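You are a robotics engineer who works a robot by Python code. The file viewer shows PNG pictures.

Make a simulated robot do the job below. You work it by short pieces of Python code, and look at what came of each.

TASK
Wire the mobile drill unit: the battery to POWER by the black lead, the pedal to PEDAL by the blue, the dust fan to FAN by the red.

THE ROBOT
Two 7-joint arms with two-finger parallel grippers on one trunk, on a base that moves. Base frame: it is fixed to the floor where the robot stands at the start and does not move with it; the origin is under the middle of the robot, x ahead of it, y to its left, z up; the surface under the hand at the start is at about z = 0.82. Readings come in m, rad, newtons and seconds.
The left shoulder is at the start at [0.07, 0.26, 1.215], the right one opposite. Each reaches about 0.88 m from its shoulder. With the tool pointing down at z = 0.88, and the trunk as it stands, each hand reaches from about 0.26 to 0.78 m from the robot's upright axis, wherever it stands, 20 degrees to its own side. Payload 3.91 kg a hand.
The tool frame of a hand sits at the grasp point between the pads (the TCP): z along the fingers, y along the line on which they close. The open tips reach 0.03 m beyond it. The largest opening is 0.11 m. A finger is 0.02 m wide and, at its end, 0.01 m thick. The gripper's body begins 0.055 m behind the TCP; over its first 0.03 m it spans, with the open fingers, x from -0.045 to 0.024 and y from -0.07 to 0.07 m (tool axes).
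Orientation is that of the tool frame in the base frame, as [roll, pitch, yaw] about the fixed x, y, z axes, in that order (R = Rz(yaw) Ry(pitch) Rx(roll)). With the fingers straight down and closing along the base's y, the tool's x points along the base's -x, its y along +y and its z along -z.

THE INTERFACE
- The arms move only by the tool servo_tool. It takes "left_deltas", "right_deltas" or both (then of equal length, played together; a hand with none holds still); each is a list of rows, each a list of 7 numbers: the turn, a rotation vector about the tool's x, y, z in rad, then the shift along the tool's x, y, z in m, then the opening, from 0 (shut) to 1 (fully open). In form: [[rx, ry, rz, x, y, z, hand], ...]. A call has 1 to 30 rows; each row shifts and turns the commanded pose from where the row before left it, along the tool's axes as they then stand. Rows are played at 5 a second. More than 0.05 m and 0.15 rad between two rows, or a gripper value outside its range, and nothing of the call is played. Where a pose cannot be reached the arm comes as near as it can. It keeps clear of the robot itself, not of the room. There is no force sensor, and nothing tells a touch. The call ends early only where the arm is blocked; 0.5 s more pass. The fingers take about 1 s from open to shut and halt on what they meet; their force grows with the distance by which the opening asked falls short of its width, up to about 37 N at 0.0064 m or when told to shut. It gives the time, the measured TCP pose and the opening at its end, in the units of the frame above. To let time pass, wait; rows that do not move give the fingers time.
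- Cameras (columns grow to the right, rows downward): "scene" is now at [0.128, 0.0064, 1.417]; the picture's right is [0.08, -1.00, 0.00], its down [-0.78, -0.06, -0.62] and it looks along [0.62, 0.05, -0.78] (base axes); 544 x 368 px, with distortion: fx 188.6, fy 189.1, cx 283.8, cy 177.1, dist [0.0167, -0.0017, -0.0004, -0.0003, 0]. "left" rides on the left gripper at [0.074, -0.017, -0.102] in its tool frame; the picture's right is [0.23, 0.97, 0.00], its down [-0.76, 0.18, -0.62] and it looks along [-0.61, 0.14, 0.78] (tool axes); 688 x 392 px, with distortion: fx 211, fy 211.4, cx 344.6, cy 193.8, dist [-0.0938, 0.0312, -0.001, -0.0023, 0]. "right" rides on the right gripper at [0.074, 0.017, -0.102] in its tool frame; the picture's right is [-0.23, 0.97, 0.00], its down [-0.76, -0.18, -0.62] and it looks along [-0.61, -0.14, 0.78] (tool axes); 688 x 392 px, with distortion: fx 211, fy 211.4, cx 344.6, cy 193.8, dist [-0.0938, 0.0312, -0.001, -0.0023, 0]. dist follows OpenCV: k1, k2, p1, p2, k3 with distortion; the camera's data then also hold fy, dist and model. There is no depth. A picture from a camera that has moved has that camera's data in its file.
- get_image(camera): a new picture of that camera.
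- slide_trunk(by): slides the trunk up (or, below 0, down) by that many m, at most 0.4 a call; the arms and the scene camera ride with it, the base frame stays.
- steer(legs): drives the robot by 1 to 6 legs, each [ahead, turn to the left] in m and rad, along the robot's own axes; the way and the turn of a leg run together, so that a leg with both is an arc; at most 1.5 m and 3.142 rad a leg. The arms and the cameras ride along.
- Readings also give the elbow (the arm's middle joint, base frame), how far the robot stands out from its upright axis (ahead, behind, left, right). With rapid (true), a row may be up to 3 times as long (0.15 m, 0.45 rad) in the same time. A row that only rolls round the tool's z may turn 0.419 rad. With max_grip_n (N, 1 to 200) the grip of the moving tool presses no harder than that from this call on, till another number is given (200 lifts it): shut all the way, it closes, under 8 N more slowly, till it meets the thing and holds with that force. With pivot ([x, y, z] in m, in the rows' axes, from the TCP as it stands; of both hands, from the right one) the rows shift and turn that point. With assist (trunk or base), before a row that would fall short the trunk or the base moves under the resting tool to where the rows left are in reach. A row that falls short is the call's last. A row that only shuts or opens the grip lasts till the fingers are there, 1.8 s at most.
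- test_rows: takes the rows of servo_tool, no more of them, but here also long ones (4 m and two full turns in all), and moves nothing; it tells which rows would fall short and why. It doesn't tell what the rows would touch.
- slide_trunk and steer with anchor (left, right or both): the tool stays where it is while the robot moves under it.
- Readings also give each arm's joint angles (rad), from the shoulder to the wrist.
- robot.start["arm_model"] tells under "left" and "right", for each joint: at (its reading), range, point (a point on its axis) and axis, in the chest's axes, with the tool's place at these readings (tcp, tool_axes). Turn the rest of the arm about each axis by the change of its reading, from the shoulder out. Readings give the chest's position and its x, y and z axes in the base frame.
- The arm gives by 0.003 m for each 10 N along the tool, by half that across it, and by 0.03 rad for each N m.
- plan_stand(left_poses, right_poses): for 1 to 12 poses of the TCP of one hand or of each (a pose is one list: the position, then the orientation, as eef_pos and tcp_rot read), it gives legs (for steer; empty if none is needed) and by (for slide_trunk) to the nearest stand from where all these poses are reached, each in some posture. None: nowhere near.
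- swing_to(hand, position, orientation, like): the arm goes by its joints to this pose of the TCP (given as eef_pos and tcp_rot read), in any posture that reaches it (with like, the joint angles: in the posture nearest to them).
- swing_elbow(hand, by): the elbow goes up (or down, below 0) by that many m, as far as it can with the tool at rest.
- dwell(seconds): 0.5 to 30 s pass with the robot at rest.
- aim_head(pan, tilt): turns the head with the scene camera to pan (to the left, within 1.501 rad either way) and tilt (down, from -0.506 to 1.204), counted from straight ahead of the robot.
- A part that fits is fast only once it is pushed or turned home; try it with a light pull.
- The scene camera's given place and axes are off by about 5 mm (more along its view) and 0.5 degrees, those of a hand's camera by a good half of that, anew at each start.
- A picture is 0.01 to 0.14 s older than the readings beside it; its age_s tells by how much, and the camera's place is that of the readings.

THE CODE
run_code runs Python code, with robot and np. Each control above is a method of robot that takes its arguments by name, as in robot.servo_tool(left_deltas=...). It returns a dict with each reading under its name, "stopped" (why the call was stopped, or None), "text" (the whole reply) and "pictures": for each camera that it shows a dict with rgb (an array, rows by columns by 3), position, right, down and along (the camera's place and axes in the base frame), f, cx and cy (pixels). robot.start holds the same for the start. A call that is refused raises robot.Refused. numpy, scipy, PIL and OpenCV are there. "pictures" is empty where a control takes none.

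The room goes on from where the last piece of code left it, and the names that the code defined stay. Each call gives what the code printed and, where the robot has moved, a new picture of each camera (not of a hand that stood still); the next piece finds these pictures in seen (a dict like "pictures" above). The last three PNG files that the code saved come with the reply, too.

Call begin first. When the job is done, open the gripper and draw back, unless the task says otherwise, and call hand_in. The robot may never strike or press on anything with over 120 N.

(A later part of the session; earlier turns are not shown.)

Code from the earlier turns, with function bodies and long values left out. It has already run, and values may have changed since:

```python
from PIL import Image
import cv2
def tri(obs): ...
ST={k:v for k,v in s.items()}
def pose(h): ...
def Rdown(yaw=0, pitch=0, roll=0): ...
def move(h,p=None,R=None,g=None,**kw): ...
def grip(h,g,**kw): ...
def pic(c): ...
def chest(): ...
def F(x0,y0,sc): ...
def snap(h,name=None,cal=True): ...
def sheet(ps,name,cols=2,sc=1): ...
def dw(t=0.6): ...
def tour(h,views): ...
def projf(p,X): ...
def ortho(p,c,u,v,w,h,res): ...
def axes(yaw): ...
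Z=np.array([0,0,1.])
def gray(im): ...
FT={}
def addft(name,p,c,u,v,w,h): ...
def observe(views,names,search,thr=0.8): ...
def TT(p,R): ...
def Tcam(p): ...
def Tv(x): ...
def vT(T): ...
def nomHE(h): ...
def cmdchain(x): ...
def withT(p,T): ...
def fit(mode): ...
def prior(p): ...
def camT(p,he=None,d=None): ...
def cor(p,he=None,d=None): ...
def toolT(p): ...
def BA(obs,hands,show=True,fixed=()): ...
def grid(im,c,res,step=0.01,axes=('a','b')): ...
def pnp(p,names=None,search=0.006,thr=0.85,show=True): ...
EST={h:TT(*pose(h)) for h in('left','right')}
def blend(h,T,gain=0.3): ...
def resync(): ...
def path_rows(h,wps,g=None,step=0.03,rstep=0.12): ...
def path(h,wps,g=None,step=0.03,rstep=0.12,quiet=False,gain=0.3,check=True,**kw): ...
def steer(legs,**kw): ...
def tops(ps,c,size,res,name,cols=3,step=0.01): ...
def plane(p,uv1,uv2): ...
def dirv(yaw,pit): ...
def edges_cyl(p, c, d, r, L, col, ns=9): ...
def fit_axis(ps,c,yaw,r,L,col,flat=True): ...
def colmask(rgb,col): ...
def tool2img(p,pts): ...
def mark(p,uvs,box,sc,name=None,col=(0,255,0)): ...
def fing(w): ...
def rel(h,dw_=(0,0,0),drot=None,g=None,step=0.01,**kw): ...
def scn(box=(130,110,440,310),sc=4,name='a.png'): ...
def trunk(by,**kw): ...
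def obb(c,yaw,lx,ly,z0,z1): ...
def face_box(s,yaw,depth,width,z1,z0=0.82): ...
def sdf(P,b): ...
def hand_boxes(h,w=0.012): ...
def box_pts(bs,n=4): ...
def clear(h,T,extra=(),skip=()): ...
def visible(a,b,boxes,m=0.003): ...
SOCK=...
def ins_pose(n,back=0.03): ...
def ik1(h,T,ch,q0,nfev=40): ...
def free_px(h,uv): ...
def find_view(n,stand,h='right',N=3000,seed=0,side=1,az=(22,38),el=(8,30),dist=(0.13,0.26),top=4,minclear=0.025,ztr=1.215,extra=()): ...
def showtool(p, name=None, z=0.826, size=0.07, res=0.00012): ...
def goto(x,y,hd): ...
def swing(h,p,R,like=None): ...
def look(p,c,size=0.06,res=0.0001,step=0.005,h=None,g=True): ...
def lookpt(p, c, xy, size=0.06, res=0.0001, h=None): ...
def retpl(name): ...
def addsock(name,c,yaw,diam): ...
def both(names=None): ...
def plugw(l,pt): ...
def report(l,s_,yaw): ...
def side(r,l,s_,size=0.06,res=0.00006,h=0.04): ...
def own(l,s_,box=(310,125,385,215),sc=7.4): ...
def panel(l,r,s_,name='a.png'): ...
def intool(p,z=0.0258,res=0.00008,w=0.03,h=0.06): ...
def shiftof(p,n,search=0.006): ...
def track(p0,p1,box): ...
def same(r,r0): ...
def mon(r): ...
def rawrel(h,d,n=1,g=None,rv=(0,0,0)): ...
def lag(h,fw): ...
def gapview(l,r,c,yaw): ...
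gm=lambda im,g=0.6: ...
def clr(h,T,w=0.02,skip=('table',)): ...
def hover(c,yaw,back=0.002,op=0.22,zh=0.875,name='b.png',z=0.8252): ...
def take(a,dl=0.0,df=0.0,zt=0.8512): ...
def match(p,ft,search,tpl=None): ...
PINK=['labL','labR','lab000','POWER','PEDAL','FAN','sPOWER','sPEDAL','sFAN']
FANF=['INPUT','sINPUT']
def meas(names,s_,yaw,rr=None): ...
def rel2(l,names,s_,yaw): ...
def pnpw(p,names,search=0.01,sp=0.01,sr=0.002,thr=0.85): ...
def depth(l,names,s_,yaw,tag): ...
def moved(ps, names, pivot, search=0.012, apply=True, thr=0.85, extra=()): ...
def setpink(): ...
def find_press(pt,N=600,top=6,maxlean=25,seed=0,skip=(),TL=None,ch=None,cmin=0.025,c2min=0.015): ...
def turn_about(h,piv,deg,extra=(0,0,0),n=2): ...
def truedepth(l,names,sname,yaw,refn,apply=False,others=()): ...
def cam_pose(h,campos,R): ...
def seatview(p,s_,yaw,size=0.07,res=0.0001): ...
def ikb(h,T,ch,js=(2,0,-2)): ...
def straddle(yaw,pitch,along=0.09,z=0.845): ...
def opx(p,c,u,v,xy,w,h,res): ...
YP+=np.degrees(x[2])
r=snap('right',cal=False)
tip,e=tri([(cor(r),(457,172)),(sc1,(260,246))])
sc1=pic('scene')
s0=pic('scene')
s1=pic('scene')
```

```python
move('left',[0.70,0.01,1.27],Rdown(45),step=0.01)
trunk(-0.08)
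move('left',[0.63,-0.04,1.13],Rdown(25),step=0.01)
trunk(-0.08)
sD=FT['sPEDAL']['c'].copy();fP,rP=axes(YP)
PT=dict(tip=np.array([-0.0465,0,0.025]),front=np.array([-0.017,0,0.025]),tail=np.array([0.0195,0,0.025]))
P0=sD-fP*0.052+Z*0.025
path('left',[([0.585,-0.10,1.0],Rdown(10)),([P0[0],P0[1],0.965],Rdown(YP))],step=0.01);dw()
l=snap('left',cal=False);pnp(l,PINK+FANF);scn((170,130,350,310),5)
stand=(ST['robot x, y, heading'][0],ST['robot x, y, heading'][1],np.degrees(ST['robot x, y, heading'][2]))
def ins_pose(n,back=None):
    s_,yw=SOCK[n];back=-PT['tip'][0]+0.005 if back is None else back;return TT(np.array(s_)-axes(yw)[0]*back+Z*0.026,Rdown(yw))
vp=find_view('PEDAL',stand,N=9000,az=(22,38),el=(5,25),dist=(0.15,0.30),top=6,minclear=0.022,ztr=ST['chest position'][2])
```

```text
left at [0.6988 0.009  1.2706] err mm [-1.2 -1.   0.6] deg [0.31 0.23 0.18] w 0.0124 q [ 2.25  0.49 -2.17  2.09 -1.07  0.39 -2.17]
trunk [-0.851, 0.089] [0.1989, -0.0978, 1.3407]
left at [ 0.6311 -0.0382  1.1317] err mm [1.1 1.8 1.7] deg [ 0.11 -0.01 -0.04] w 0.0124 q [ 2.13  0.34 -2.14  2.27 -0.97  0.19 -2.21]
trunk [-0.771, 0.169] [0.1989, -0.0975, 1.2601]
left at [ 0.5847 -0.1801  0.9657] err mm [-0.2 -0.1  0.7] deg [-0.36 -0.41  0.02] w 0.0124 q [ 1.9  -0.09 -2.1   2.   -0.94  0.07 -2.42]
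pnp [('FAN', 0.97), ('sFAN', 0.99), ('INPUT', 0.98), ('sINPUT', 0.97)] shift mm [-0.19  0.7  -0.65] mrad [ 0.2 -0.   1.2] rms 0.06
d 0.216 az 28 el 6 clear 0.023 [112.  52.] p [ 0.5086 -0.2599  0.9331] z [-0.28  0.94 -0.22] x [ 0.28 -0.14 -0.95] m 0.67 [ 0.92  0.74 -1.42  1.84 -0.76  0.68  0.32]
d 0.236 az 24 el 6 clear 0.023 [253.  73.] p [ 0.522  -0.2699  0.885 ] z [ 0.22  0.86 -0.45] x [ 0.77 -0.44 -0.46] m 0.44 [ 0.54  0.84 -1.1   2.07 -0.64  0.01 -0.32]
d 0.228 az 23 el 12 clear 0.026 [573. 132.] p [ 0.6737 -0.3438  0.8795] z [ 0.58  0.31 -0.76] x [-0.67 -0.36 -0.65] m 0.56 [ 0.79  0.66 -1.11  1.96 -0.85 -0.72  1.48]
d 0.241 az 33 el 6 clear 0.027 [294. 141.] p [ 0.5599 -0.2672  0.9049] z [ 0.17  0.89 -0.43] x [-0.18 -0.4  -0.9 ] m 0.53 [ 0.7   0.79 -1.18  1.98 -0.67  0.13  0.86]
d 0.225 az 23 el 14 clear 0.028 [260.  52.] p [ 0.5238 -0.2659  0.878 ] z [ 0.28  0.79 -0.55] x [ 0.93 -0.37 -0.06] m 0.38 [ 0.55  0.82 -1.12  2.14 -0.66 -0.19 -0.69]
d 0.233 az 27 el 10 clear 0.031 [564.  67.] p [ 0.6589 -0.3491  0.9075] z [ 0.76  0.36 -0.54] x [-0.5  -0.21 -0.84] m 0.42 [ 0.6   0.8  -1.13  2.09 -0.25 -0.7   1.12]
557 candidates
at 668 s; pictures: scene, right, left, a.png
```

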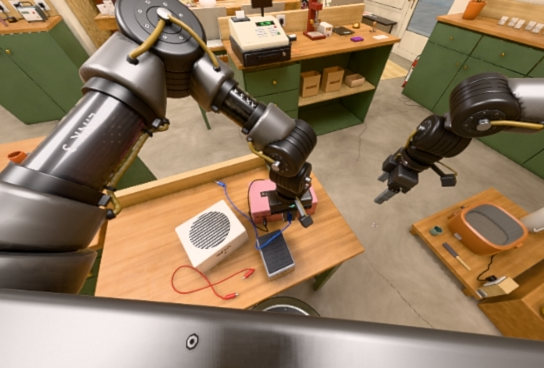

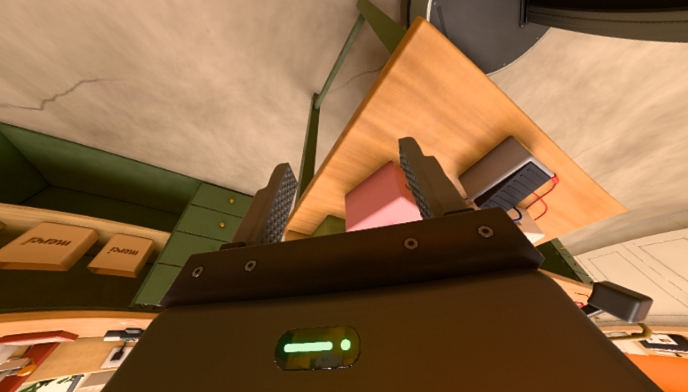

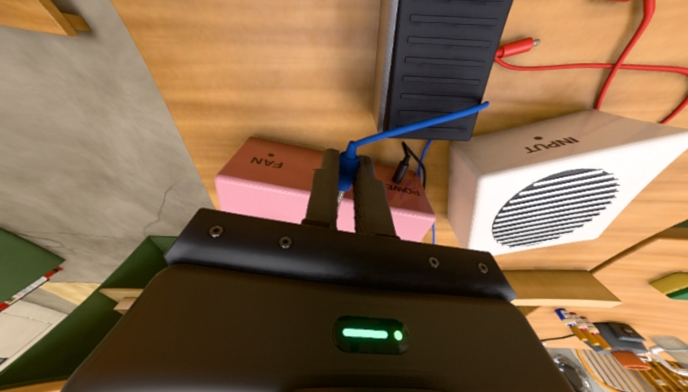

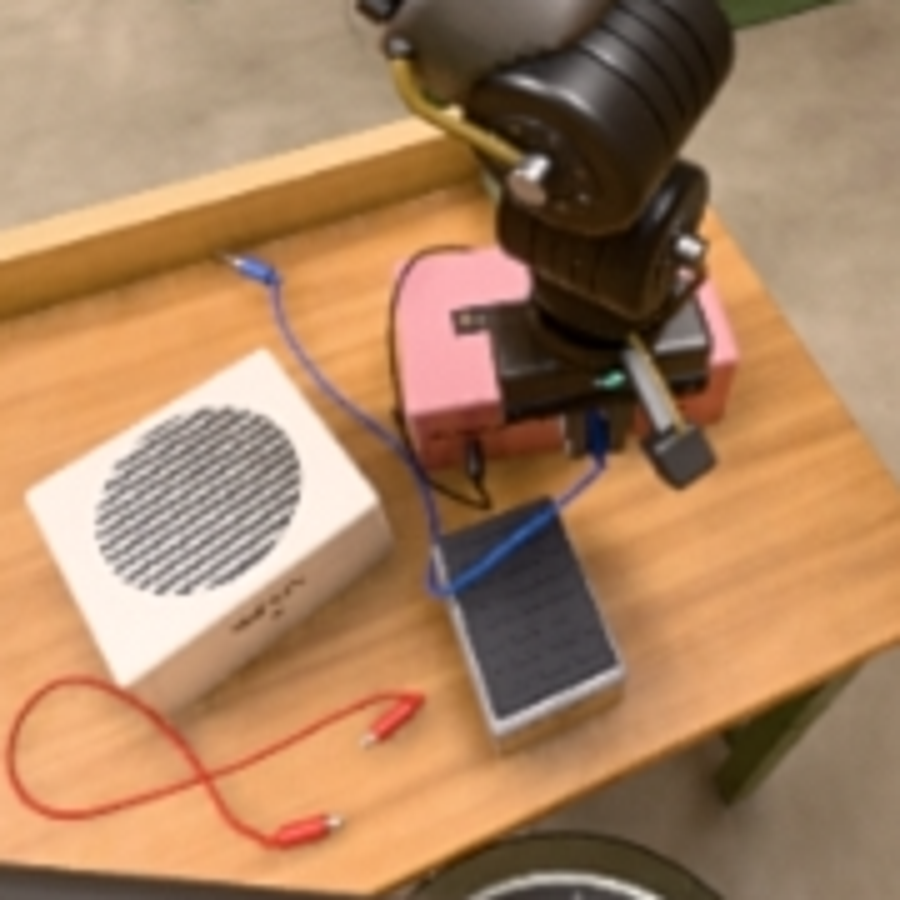

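```python
grip('right',0.0)
TV=vp[1][0][-1]
move('right',[0.56,-0.44,1.0],TV[:3,:3])
path('right',[(TV[:3,3]+[0,-0.06,0.04],None),(TV[:3,3],None)],step=0.015)
rel('left',-Z*0.05,step=0.008);dw();l,r=both(PINK+FANF);e=report(l,sD,YP)
A=look(r,plugw(l,[-0.015,0,0.025]),0.09,0.0001,h=0.04)
rel('left',-Z*e[2]-rP*e[1],step=0.006);dw();l,r=both(PINK+FANF);e=report(l,sD,YP);rref=r
def side(r,l,s_,size=0.06,res=0.00006,h=0.04,c=None):
    c=s_ if c is None else c
    im=look(r,c,size,res,h=h,g=False);pc=cor(r);v=c-pc['position'];v/=np.linalg.norm(v);u=np.cross(v,Z);u/=np.linalg.norm(u);dn=np.cross(v,u)
    def px(X):
        w=X-pc['position'];Q=pc['position']+w*np.dot(c-pc['position'],v)/np.dot(w,v)-c
        return (int(round(Q@u/res+(im.shape[1]-1)/2)),int(round(Q@dn/res+(im.shape[0]-1)/2)))
    im=(255*(im/255.)**0.7).astype(np.uint8)
    for k in PT: cv2.drawMarker(im,px(plugw(l,PT[k])),(0,255,255),cv2.MARKER_CROSS,14,1)
    cv2.drawMarker(im,px(s_),(0,255,0),cv2.MARKER_TILTED_CROSS,14,1)
    return im
Image.fromarray(side(r,l,sD,0.09,0.00006,0.04,c=sD-fP*0.033)).save('a.png');Image.fromarray(A).save('b.png');Image.fromarray(own(l,sD,(310,135,385,235))).save('c.png')
```

```text
width 0.0
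right at [ 0.5618 -0.4399  1.0017] err mm [1.8 0.1 1.7] deg [-0.13 -0.02 -0.07] w 0.0 q [ 1.44  1.2  -1.91  1.99 -0.35  0.55 -0.11]
right at [ 0.521  -0.2681  0.8858] err mm [-1.   1.8  0.8] deg [-0.21 -0.01 -0.05] w 0.0 q [ 1.07  0.85 -1.95  2.08 -0.08  0.03 -0.22]
left at [ 0.5857 -0.1817  0.9157] err mm [ 0.9 -1.7  0.5] deg [-0.26 -0.23  0.13] w 0.0124 q [ 1.78 -0.12 -2.17  1.93 -0.91 -0.02 -2.47]
pnp [('FAN', 0.98), ('sFAN', 1.0), ('INPUT', 0.99), ('sINPUT', 0.98)] shift mm [-0.19  1.01  0.12] mrad [0.  0.3 1.4] rms 0.07
pnp [('sPEDAL', 0.96), ('sFAN', 1.0)] shift mm [ 0.17 -0.1  -0.41] mrad [-0.2 -0.4 -0. ] rms 0.15
tip rel socket mm: fwd -4.18 right 0.35 up 31.81 | tool yaw err 0.08 pitch 0.34
left at [ 0.586  -0.1795  0.8832] err mm [ 1.1  0.4 -0.2] deg [-0.23 -0.21  0.12] w 0.0124 q [ 1.7  -0.13 -2.22  1.87 -0.89 -0.07 -2.5 ]
pnp [('sFAN', 0.99), ('INPUT', 0.93), ('sINPUT', 0.99)] shift mm [ 0.5   0.09 -0.39] mrad [-0.1 -0.2  0.8] rms 0.14
pnp [('sPEDAL', 0.92), ('sFAN', 1.0)] shift mm [ 0.13 -0.04 -0.43] mrad [-0.1 -0.3  0. ] rms 0.11
tip rel socket mm: fwd -3.81 right 0.25 up -0.32 | tool yaw err 0.08 pitch 0.40
at 680 s; pictures: scene, right, left, a.png, b.png, c.png
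```

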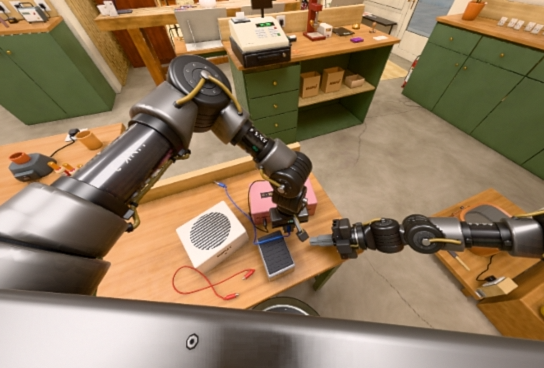

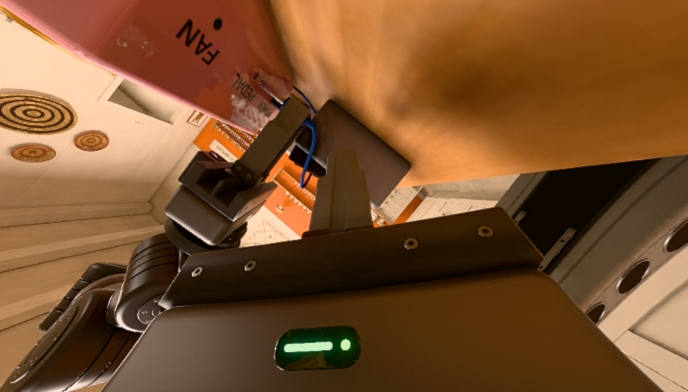

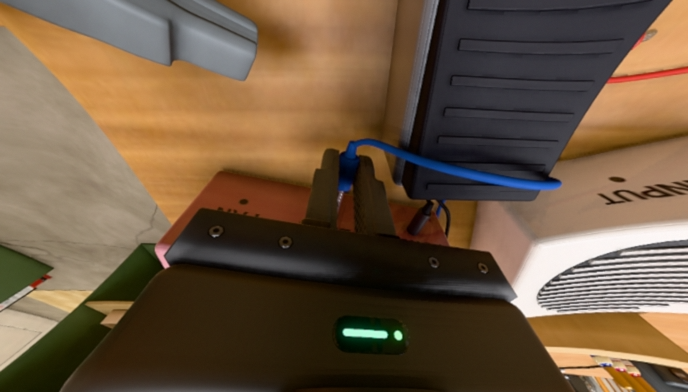

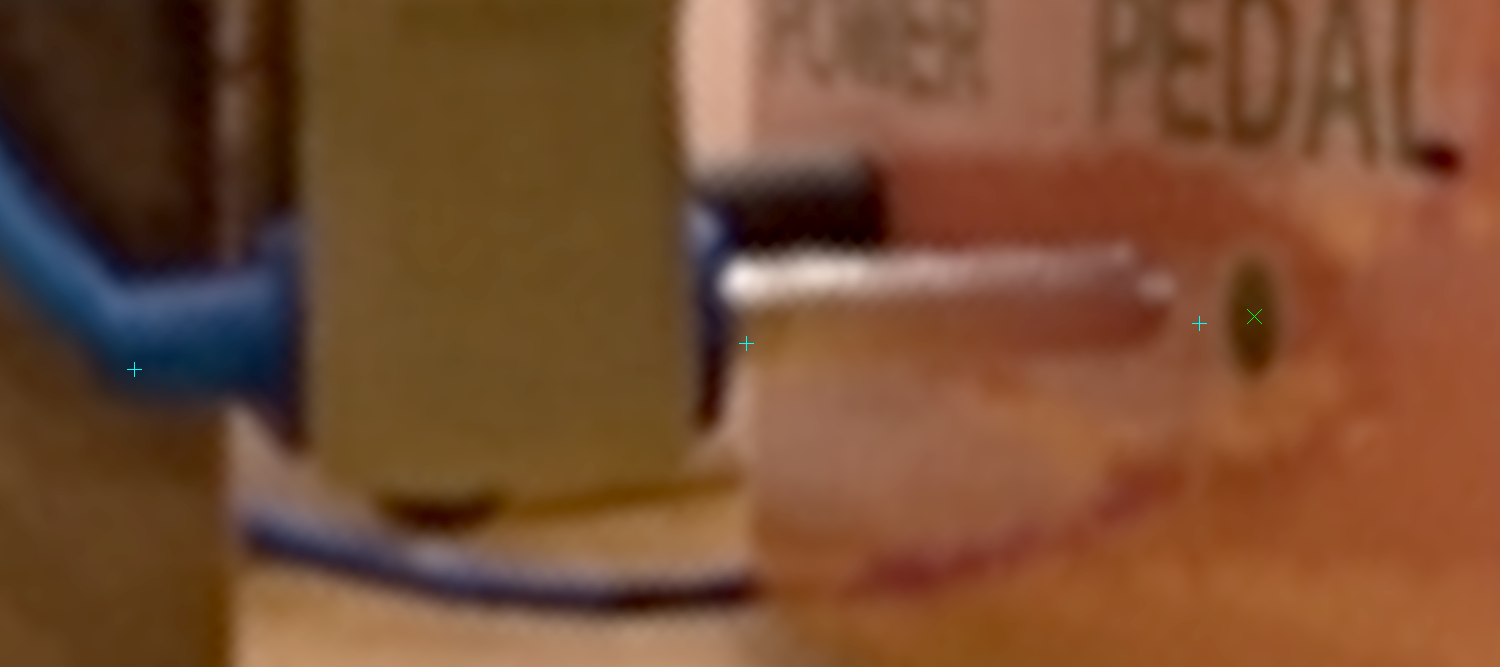

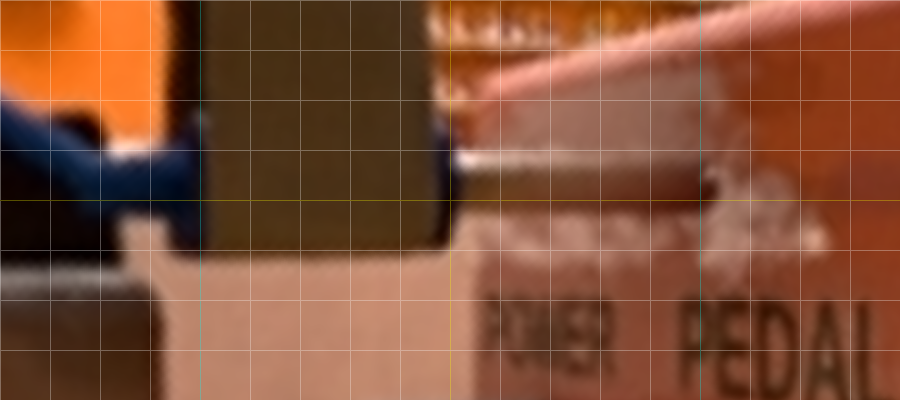

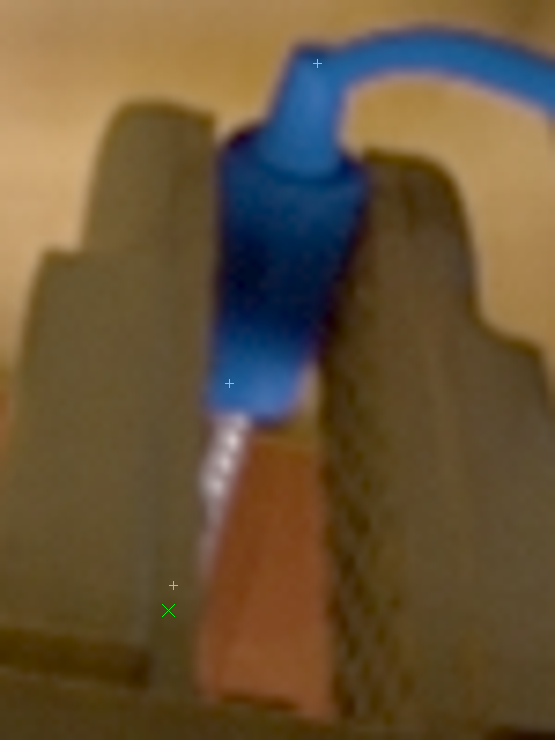

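```python
PT=dict(tip=np.array([-0.045,0.0001,0.0234]),front=np.array([-0.0157,0.0001,0.0234]),tail=np.array([0.0205,0.0001,0.0234]))
e=report(l,sD,YP)
rawrel('left',fP*0.003-rP*e[1]*0.6-Z*e[2],2);l,r,e=meas(PINK+FANF,sD,YP,rref)
A=side(r,l,sD,0.07,0.00006,0.022,c=sD-fP*0.02)
rawrel('left',fP*0.007,7);l,r,e=meas(PINK+FANF,sD,YP,rref);print('lag',lag('left',fP))
B=side(r,l,sD,0.07,0.00006,0.022,c=sD-fP*0.02)
sheet([A,B],'a.png',1)
```

```text
tip rel socket mm: fwd -5.32 right 0.14 up 1.27 | tool yaw err 0.08 pitch 0.40
tip rel socket mm: fwd -2.56 right 0.08 up -0.00 | tool yaw err 0.05 pitch 0.43
tip rel socket mm: fwd 3.40 right 0.49 up -0.01 | tool yaw err 0.07 pitch 0.40
lag 0.8
at 684 s; pictures: scene, left, a.png
```

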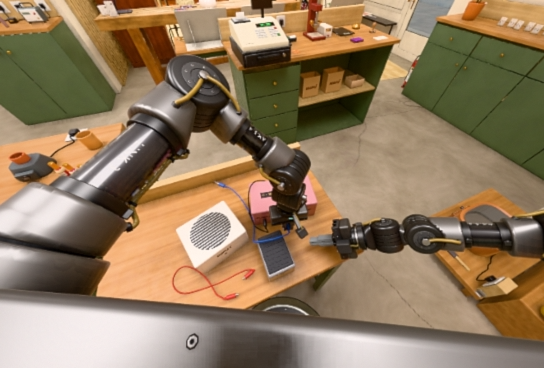

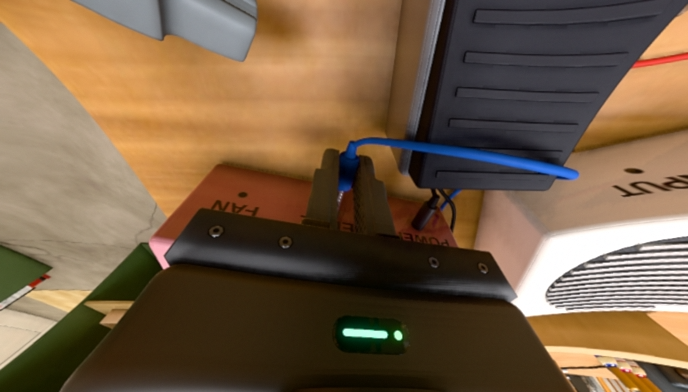

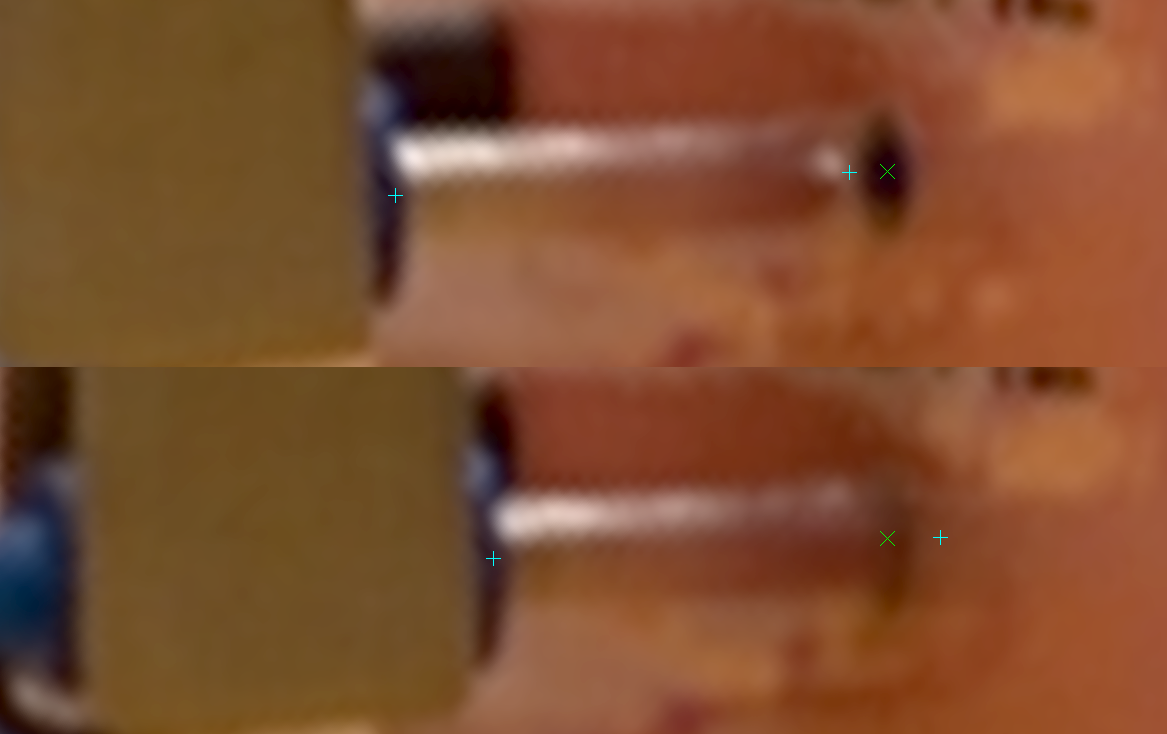

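```python
def pitch(l): return np.degrees(np.arcsin(-toolT(l)[2,0]))
p0_=pitch(l)
for i in range(7):
    rawrel('left',fP*0.004,4);l,r,e=meas(FANF+['sFAN','FAN'],sD,YP,rref);print('lag',lag('left',fP),'dpitch',round(pitch(l)-p0_,2),track(rref,r,(170,10,235,70)))
    if pitch(l)-p0_<-0.22: break
Image.fromarray(side(r,l,sD,0.07,0.00006,0.03,c=sD-fP*0.02)).save('a.png')
```

```text
tip rel socket mm: fwd 7.90 right 0.07 up -0.18 | tool yaw err 0.02 pitch 0.41
lag -0.1 dpitch 0.01 (0.03, 0.0, 0.99)
tip rel socket mm: fwd 11.16 right 0.22 up 0.01 | tool yaw err 0.15 pitch 0.40
lag 0.6 dpitch 0.0 (-0.33, -0.69, 0.99)
tip rel socket mm: fwd 14.22 right 0.40 up -0.25 | tool yaw err -0.15 pitch -0.18
lag 0.0 dpitch -0.58 (-1.44, -1.53, 0.97)
at 689 s; pictures: scene, left, a.png
```

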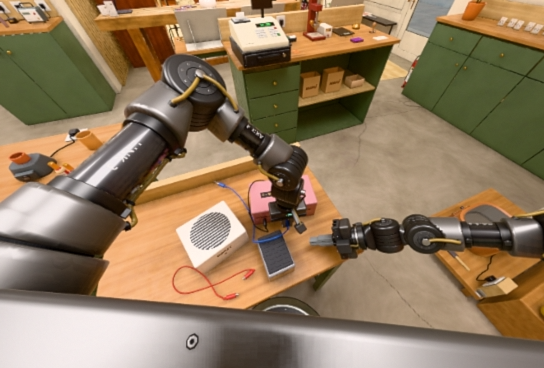

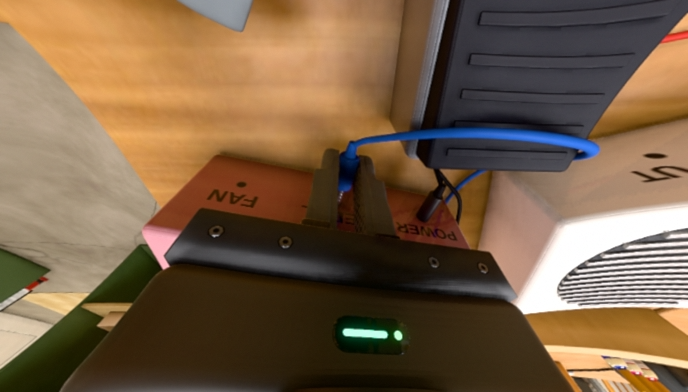

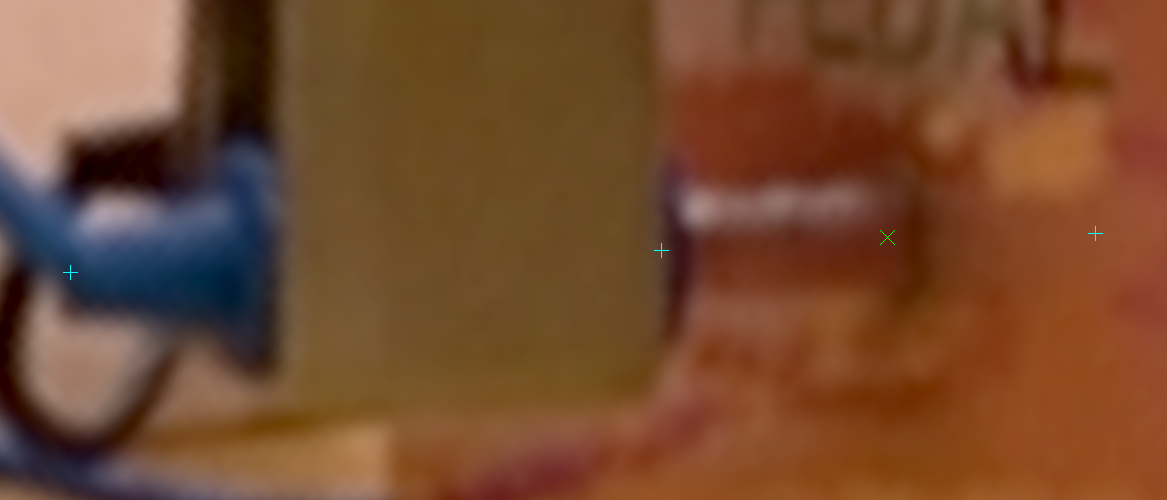

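```python
import inspect
print(pose('left')[0] if isinstance(pose('left'),tuple) else pose('left'))
print(EST['left'])
print(YP,fP,rP,sD)
```

```text
[ 0.607  -0.1796  0.8826]
[[-0.9995 -0.0318  0.0029  0.607 ]
 [-0.0318  0.9995 -0.0028 -0.1791]
 [-0.0028 -0.0029 -1.      0.8822]
 [ 0.      0.      0.      1.    ]]
1.7898282305002216 [0.9995 0.0312 0.    ] [ 0.0312 -0.9995  0.    ] [ 0.6369 -0.1784  0.8595]
at 689 s; pictures: none, as the robot has not moved
```

```python
print(lag('left',fP))
rawrel('left',-fP*0.002);dw(0.5)
l=snap('left',cal=False);r=snap('right',cal=False)
x,e=truedepth(l,PINK,'sPEDAL',YP,FANF,apply=False);print(x*[1e3,1e3,57.3],pitch(l))
panel(l,r,FT['sPEDAL']['c']+[x[0],x[1],0])
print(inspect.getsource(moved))
```

```text
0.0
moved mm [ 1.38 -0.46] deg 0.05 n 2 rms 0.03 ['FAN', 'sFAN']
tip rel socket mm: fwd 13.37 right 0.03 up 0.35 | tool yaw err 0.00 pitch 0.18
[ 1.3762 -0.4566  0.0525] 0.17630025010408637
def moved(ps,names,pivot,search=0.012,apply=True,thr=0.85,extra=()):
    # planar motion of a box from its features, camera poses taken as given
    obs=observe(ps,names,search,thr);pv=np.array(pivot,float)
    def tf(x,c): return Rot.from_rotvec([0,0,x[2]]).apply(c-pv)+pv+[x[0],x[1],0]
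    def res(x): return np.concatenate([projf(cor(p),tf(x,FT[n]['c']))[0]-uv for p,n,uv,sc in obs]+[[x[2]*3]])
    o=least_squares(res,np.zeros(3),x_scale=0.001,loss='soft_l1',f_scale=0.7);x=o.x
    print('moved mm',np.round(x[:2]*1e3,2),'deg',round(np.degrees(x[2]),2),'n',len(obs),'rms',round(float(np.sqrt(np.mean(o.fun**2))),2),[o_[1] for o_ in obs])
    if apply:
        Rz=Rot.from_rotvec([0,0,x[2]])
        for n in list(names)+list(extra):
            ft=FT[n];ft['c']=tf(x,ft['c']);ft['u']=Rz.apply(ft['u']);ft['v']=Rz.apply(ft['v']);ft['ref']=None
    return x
at 690 s; pictures: scene, a.png
```

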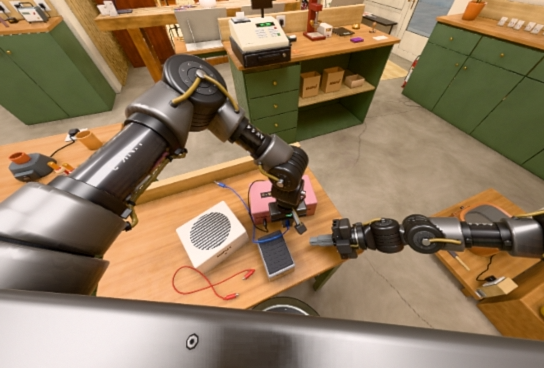

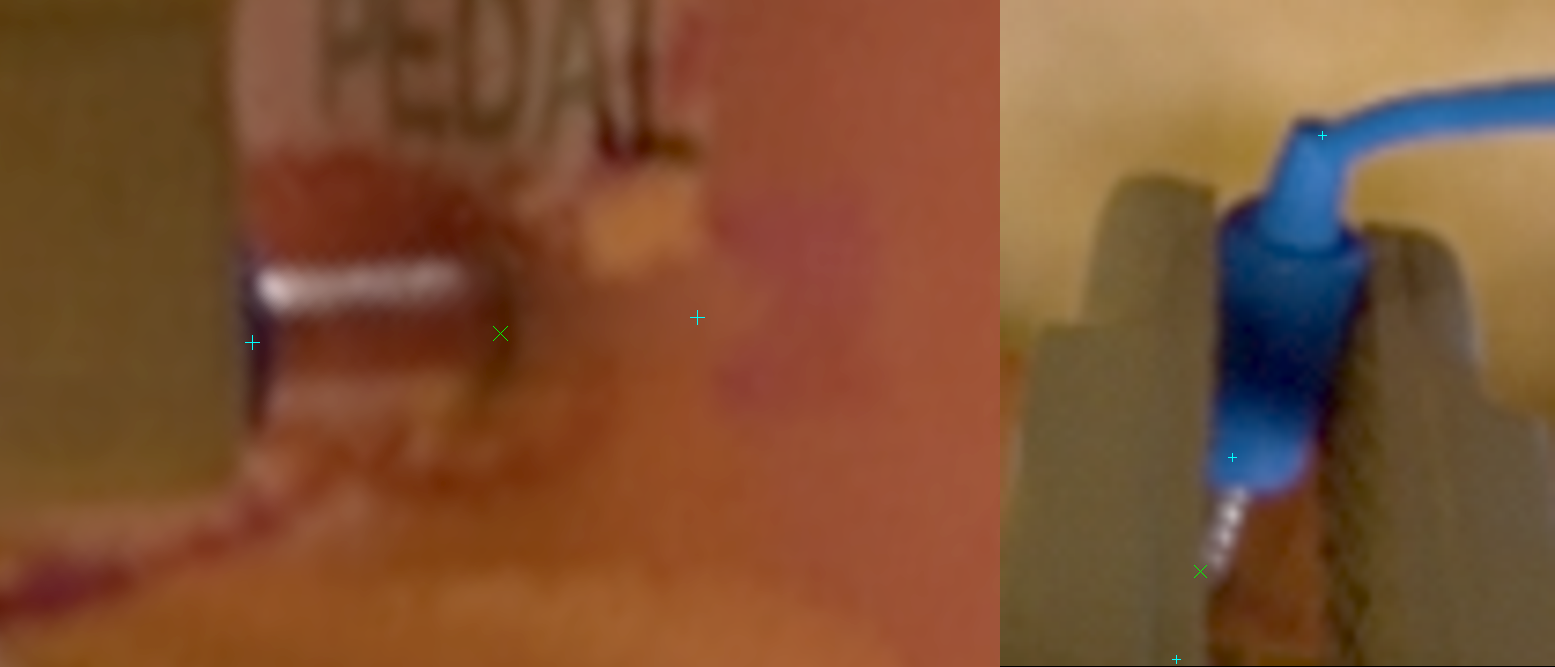

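```python
x,e=truedepth(l,PINK,'sPEDAL',YP,FANF,apply=True,others=[r]);YP+=np.degrees(x[2]);setpink();fP,rP=axes(YP);sD=FT['sPEDAL']['c'].copy()
print(YP,sD,FT['sPOWER']['c'],FT['sFAN']['c'])
def hh(TR,TL,wR=0.0,wL=0.02):
    P=box_pts(hand_boxes('right',wR),7)@TR[:3,:3].T+TR[:3,3]
    return min(sdf(P,(TL@T,h_)).min() for T,h_ in hand_boxes('left',wL))
TLend=EST['left'].copy();TLend[:3,3]+=fP*0.022
for along,rr,ang in[(0.112,0.08,(160,7,-5)),(0.112,0.17,(119,1,-1)),(0.112,0.08,(180,7,0)),(0.112,0.08,(160,0,0))]:
    pp=FT['sPOWER']['c']+fP*along+rP*rr;pp[2]=0.915;Rp=Rdown(*ang);Tp=TT(pp-Rp[:,2]*0.03,Rp)
    print(along,rr,ang,pp,round(hh(Tp,TLend),3),clr('right',Tp,0.0),max((ik1('right',Tp,chest(),[1.6,0.3,-2,1.3,-1.1,0.3,j],25) for j in(1.5,-1.5)),key=lambda z:z[0]))
```

```text
moved mm [ 0.91 -0.31] deg 0.27 n 3 rms 0.84 ['FAN', 'sFAN', 'sFAN']
tip rel socket mm: fwd 13.82 right 0.24 up 0.35 | tool yaw err -0.21 pitch 0.18
2.0560651810446293 [ 0.6378 -0.1787  0.8595] [ 0.6352 -0.104   0.8596] [ 0.6404 -0.2534  0.8594]
0.112 0.08 (160, 7, -5) [ 0.75   -0.1799  0.915 ] 0.006 {'pink': -2.1, 'knob': 17.2} (np.float64(0.19866331944840776), array([ 1.6555, -0.2028, -2.0667,  1.0287, -1.09  ,  0.4634, -0.1452]))
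0.112 0.17 (119, 1, -1) [ 0.7532 -0.2698  0.915 ] 0.007 {'pink': -0.3, 'knob': 16.6} (np.float64(0.3570285274644087), array([ 1.6879, -0.0196, -2.0624,  1.244 , -1.1091,  0.2701,  0.558 ]))
0.112 0.08 (180, 7, 0) [ 0.75   -0.1799  0.915 ] 0.029 {'pink': -1.2, 'knob': 19.9} (np.float64(0.04934995625092542), array([ 1.6806, -0.3521, -2.2364,  0.8814, -1.1217,  0.618 , -0.5076]))
0.112 0.08 (160, 0, 0) [ 0.75   -0.1799  0.915 ] 0.0 {'pink': 0.0, 'knob': 19.5} (np.float64(0.15324022257695336), array([ 1.6755, -0.2482, -2.0705,  1.0835, -1.1419,  0.3288, -0.0796]))
at 690 s; pictures: none, as the robot has not moved
```

```python
for along,rr in[(0.115,0.08),(0.115,0.175),(0.115,0.02),(0.115,0.13)]:
    pp=FT['sPOWER']['c']+fP*along+rP*rr;pp[2]=0.915
    print(along,rr,pp)
    res=find_press(pp,N=900,skip=('pink',),TL=TLend,cmin=0.018,c2min=0.012,top=4)
```

```text
0.115 0.08 [ 0.753  -0.1798  0.915 ]
116 free
[0.03 0.02] [177.   9.  -6.] z [-0.14  0.12 -0.98] 0.13 [ 1.66 -0.27 -2.16  0.9  -1.08  0.62 -0.49]
[0.036 0.022] [192.   9. -17.] z [-0.21  0.26 -0.94] 0.18 [ 1.63 -0.22 -2.17  0.86 -1.    0.76 -0.76]
0.115 0.175 [ 0.7564 -0.2747  0.915 ]
240 free
[0.032 0.022] [168.   3.   3.] z [-0.07 -0.04 -1.  ] 0.28 [ 1.7  -0.12 -2.16  1.08 -1.15  0.42 -0.36]
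[0.021 0.023] [158.  -1.   2.] z [-0.   -0.05 -1.  ] 0.33 [ 1.7  -0.08 -2.11  1.19 -1.14  0.29 -0.13]
[0.051 0.023] [165.  12.   1.] z [-0.21  0.03 -0.98] 0.19 [ 1.68 -0.21 -2.34  0.86 -1.11  0.76 -0.41]
[0.021 0.024] [130.   4.   1.] z [-0.06  0.04 -1.  ] 0.35 [ 1.69 -0.06 -2.11  1.13 -1.12  0.4   0.3 ]
0.115 0.02 [ 0.7509 -0.1198  0.915 ]
138 free
0.115 0.13 [ 0.7548 -0.2298  0.915 ]
141 free
[0.022 0.014] [168.   3.   3.] z [-0.07 -0.04 -1.  ] 0.18 [ 1.67 -0.22 -2.12  1.   -1.2   0.42 -0.35]
[0.034 0.016] [177.   9.  -6.] z [-0.14  0.12 -0.98] 0.25 [ 1.65 -0.15 -2.11  0.96 -1.14  0.56 -0.57]
[0.05  0.016] [178.  16.  -7.] z [-0.27  0.14 -0.95] 0.12 [ 1.67 -0.28 -2.43  0.78 -0.96  0.97 -0.53]
[0.025 0.014] [196.   8.  -7.] z [-0.16  0.08 -0.98] 0.19 [ 1.67 -0.21 -2.21  0.92 -1.1   0.65 -0.87]
at 690 s; pictures: none, as the robot has not moved
```

```python
pp=FT['sPOWER']['c']+fP*0.114+rP*0.078;pp[2]=0.915;Rp=Rdown(177,8,-6);Tp=TT(pp-Rp[:,2]*0.03,Rp)
print(round(hh(Tp,TLend),3),clr('right',Tp,0.0))
rel('right',[0,-0.09,0.05])
move('right',[0.62,-0.42,1.06],Rdown(140,0,-10))
print(pose('right'))
```

```text
0.027 {'pink': -2.4, 'knob': 20.1}
right at [ 0.5229 -0.3587  0.9355] err mm [1.2 0.7 0.3] deg [-0.14 -0.01 -0.04] w 0.0 q [ 1.23  1.09 -1.94  2.11 -0.2   0.26 -0.19]
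right at [ 0.6213 -0.4195  1.0615] err mm [1.3 0.5 1.5] deg [ 0.23  0.18 -0.05] w 0.0 q [ 1.96  0.65 -1.95  2.06 -1.13  0.16  0.3 ]
(array([ 0.6213, -0.4195,  1.0615]), array([[ 0.7655, -0.6342,  0.1086],
       [-0.6434, -0.7532,  0.1369],
       [-0.005 , -0.1747, -0.9846]]))
at 695 s; pictures: scene, right
```

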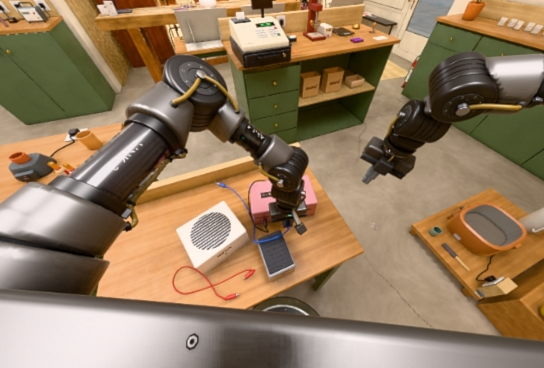

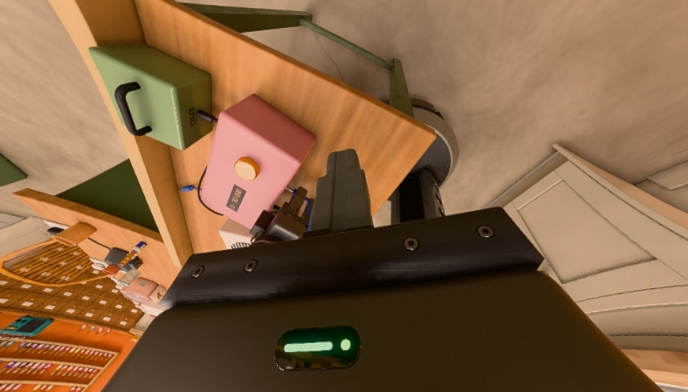

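```python
path('right',[([0.76,-0.32,1.03],Rp),(Tp[:3,3]+0.06*Z,Rp)])
move('right',Tp[:3,3]+0.012*Z,Rp,step=0.015)
print(hh(EST['right'],EST['left']),clr('right',EST['right'],0.0))
print(robot.test_rows(right_deltas=[[0,0,0,*map(float,Rp.T@np.array([0,0,-0.03])),0]])['text'])
```

```text
right at [ 0.7544 -0.1794  1.0046] err mm [-1.5  1.8  0.1] deg [0.12 0.19 0.06] w 0.0 q [ 1.77 -0.24 -2.1   0.98 -1.15  0.65 -0.46]
right at [ 0.7554 -0.1794  0.9546] err mm [-0.5  1.8 -1.9] deg [0.17 0.18 0.11] w 0.0 q [ 1.68 -0.26 -2.14  0.93 -1.1   0.61 -0.47]
0.049874150059031785 {'pink': 9.0, 'knob': 25.3}
every row is in reach
at 699 s; pictures: scene, right
```

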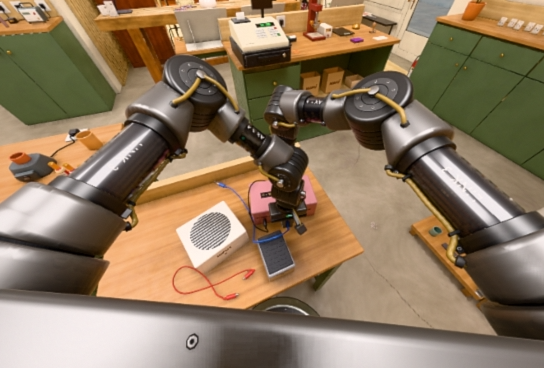

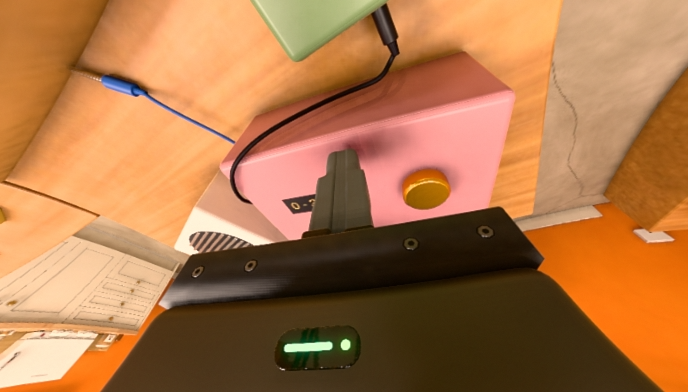

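```python
l=snap('left',cal=False);x,e=truedepth(l,PINK,'sPEDAL',YP,FANF);print(pitch(l))
rawrel('right',-Z*0.012,2);print(lag('right',-Z))
rawrel('right',-Z*0.006,2);print(lag('right',-Z))
rawrel('right',-Z*0.007-fP*0.002,2);print(lag('right',-Z),pose('right')[0])
for i in range(3):
    rawrel('left',fP*0.003);dw(0.5)
    l=snap('left',cal=False);x,e=truedepth(l,PINK,'sPEDAL',YP,FANF);print('lag',lag('left',fP),'pitch',round(pitch(l),2),'R',pose('right')[0])
Image.fromarray(own(l,sD)).save('a.png')
```

```text
moved mm [ 0.1  -1.17] deg 0.35 n 2 rms 0.03 ['FAN', 'sFAN']
tip rel socket mm: fwd 12.15 right -0.12 up 0.82 | tool yaw err -0.61 pitch 0.05
0.047244293707785004
2.6
8.3
15.2 [ 0.7559 -0.18    0.9462]
moved mm [-0.12 -0.23] deg 0.29 n 2 rms 0.03 ['FAN', 'sFAN']
tip rel socket mm: fwd 11.55 right -0.02 up 0.55 | tool yaw err -0.74 pitch -0.26
lag 5.1 pitch -0.26 R [ 0.7548 -0.1802  0.9465]
moved mm [ 0.05 -0.18] deg 0.15 n 2 rms 0.01 ['FAN', 'sFAN']
tip rel socket mm: fwd 14.75 right -0.16 up 0.73 | tool yaw err -0.63 pitch -0.15
lag 3.6 pitch -0.15 R [ 0.7548 -0.1802  0.9465]
no features
moved mm [-0.67 -0.58] deg 0.4 n 2 rms 0.04 ['FAN', 'sFAN']
tip rel socket mm: fwd 18.16 right -0.00 up 0.64 | tool yaw err -0.78 pitch -0.17
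lag 4.1 pitch -0.17 R [ 0.7548 -0.1802  0.9465]
at 704 s; pictures: scene, right, left, a.png
```

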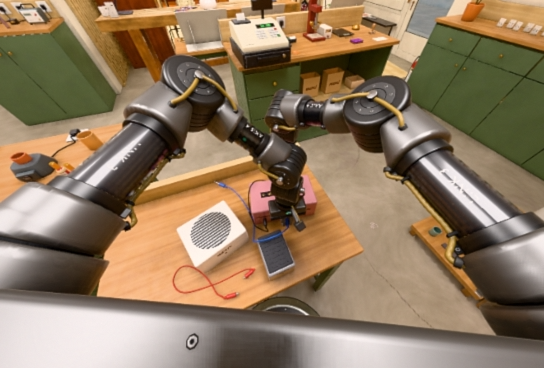

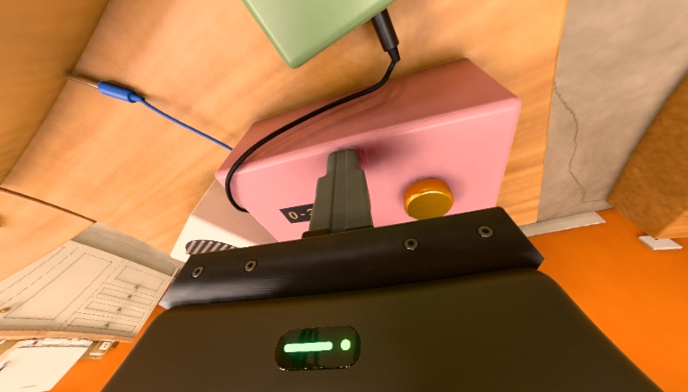

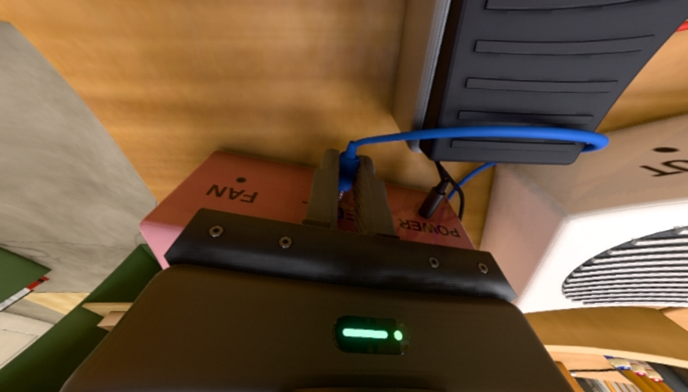

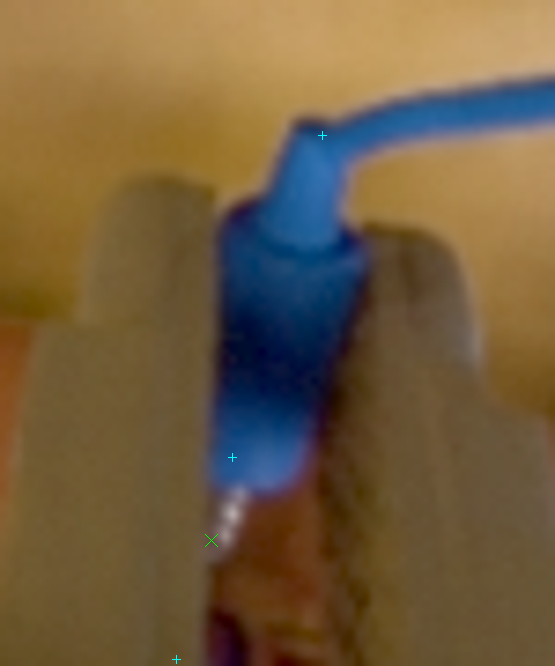

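```python
def pushstep(d,names,sn,yaw,refn,fw):
    rawrel('left',fw*d);dw(0.5)
    l=snap('left',cal=False)
    try: x,e=truedepth(l,names,sn,yaw,refn)
    except Exception as ex: print('ex',ex);report(l,FT[sn]['c'],yaw)
    print('   lag',lag('left',fw),'pitch',round(pitch(l),2),'R',pose('right')[0]);return l
for i in range(4): l=pushstep(0.003,PINK,'sPEDAL',YP,FANF,fP)
Image.fromarray(own(l,sD)).save('a.png')
```

```text
no features
moved mm [-0.84 -0.2 ] deg 0.33 n 2 rms 0.03 ['FAN', 'sFAN']
tip rel socket mm: fwd 19.40 right 0.03 up 0.50 | tool yaw err -0.67 pitch -0.36
   lag 6.4 pitch -0.36 R [ 0.7547 -0.1802  0.9465]
no features
moved mm [-0.88 -0.17] deg 0.11 n 2 rms 0.01 ['FAN', 'sFAN']
tip rel socket mm: fwd 20.82 right 0.41 up -0.30 | tool yaw err -0.56 pitch -0.63
   lag 7.3 pitch -0.63 R [ 0.7547 -0.1802  0.9465]
no features
moved mm [ 0.34 -0.47] deg 0.1 n 2 rms 0.01 ['FAN', 'sFAN']
tip rel socket mm: fwd 24.40 right 0.09 up 0.42 | tool yaw err -0.46 pitch -0.33
   lag 5.8 pitch -0.33 R [ 0.7547 -0.1802  0.9465]
no features
moved mm [ 0.35 -0.29] deg 0.17 n 2 rms 0.01 ['FAN', 'sFAN']
tip rel socket mm: fwd 26.80 right -0.26 up 1.35 | tool yaw err -0.52 pitch -0.36
   lag 5.7 pitch -0.36 R [ 0.7547 -0.1802  0.9465]
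at 708 s; pictures: scene, left, a.png
```

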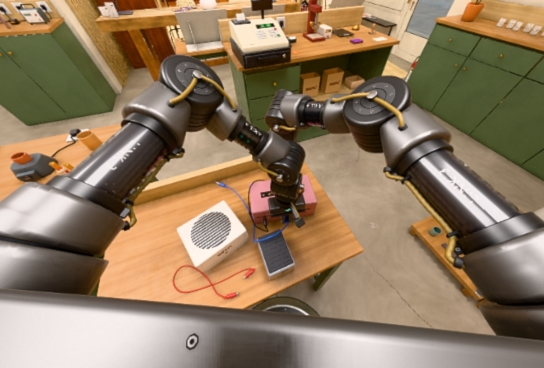

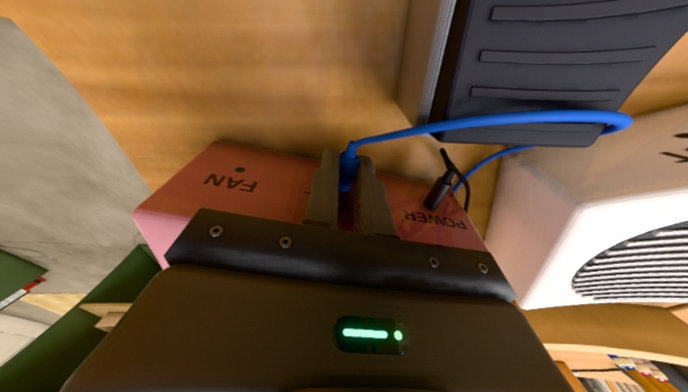

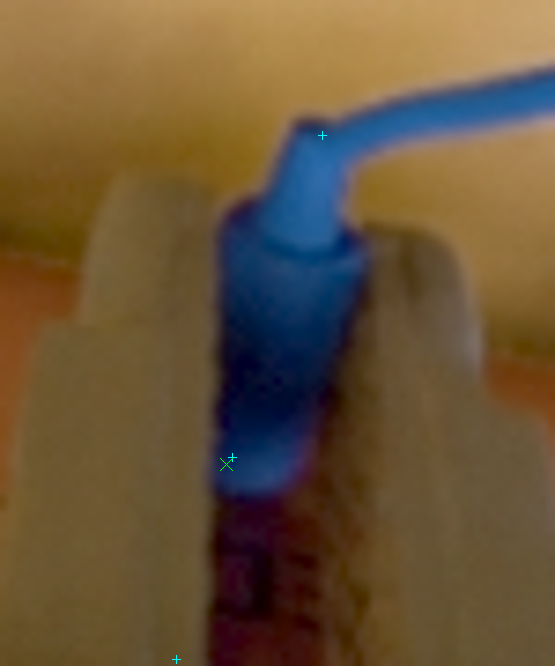

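```python
for i in range(3): l=pushstep(0.002,PINK,'sPEDAL',YP,FANF,fP)
Image.fromarray(own(l,sD)).save('a.png')
```

```text
no features
moved mm [-0.77 -0.76] deg -0.0 n 2 rms 0.01 ['FAN', 'sFAN']
tip rel socket mm: fwd 28.99 right 0.34 up -0.14 | tool yaw err -0.40 pitch -0.49
   lag 6.8 pitch -0.49 R [ 0.7547 -0.1802  0.9465]
no features
moved mm [ 0.07 -0.31] deg 0.14 n 2 rms 0.01 ['FAN', 'sFAN']
tip rel socket mm: fwd 30.77 right 0.13 up 0.52 | tool yaw err -0.57 pitch -0.51
   lag 7.0 pitch -0.51 R [ 0.7547 -0.1802  0.9465]
no features
moved mm [ 0.04 -0.37] deg 0.18 n 2 rms 0.03 ['FAN', 'sFAN']
tip rel socket mm: fwd 30.77 right 0.13 up 0.46 | tool yaw err -0.62 pitch -0.69
   lag 9.0 pitch -0.69 R [ 0.7547 -0.1802  0.9465]
at 711 s; pictures: scene, left, a.png
```

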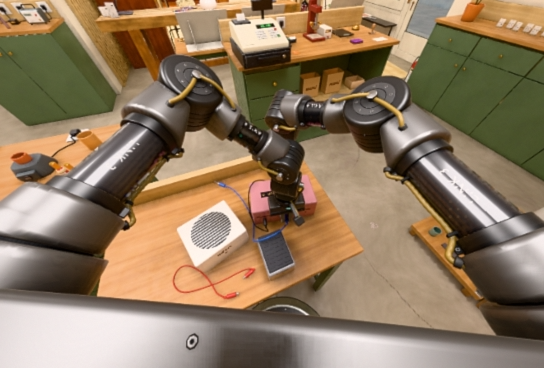

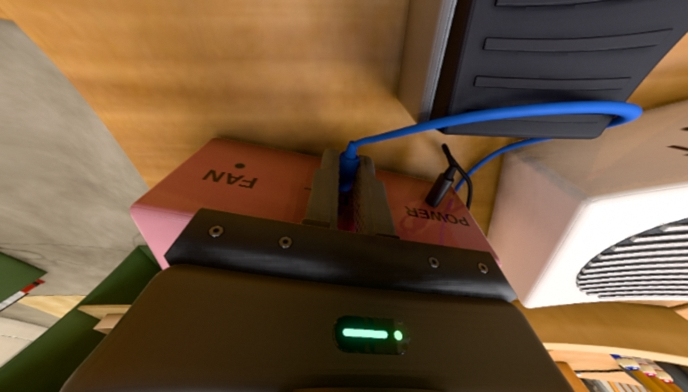

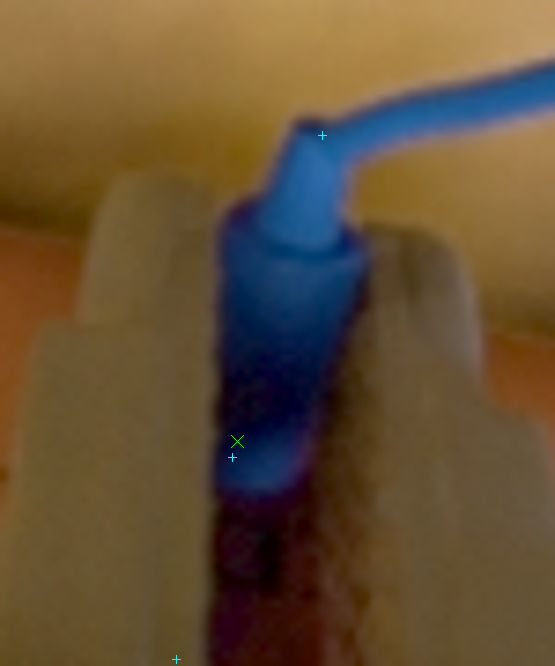

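```python
l0=l
for i in range(2): l=pushstep(0.002,PINK,'sPEDAL',YP,FANF,fP)
Image.fromarray(np.hstack([own(l0,sD),own(l,sD)])).save('a.png')
```

```text
no features
moved mm [-1.56 -0.12] deg 0.29 n 2 rms 0.02 ['FAN', 'sFAN']
tip rel socket mm: fwd 31.28 right 0.44 up -0.12 | tool yaw err -0.76 pitch -0.80
   lag 10.9 pitch -0.8 R [ 0.7547 -0.1802  0.9465]
no features
moved mm [2.53 0.24] deg -0.26 n 2 rms 0.1 ['FAN', 'sFAN']
tip rel socket mm: fwd 30.94 right 0.22 up 0.10 | tool yaw err -0.27 pitch -0.87
   lag 10.0 pitch -0.87 R [ 0.7557 -0.1803  0.9469]
at 713 s; pictures: scene, a.png
```

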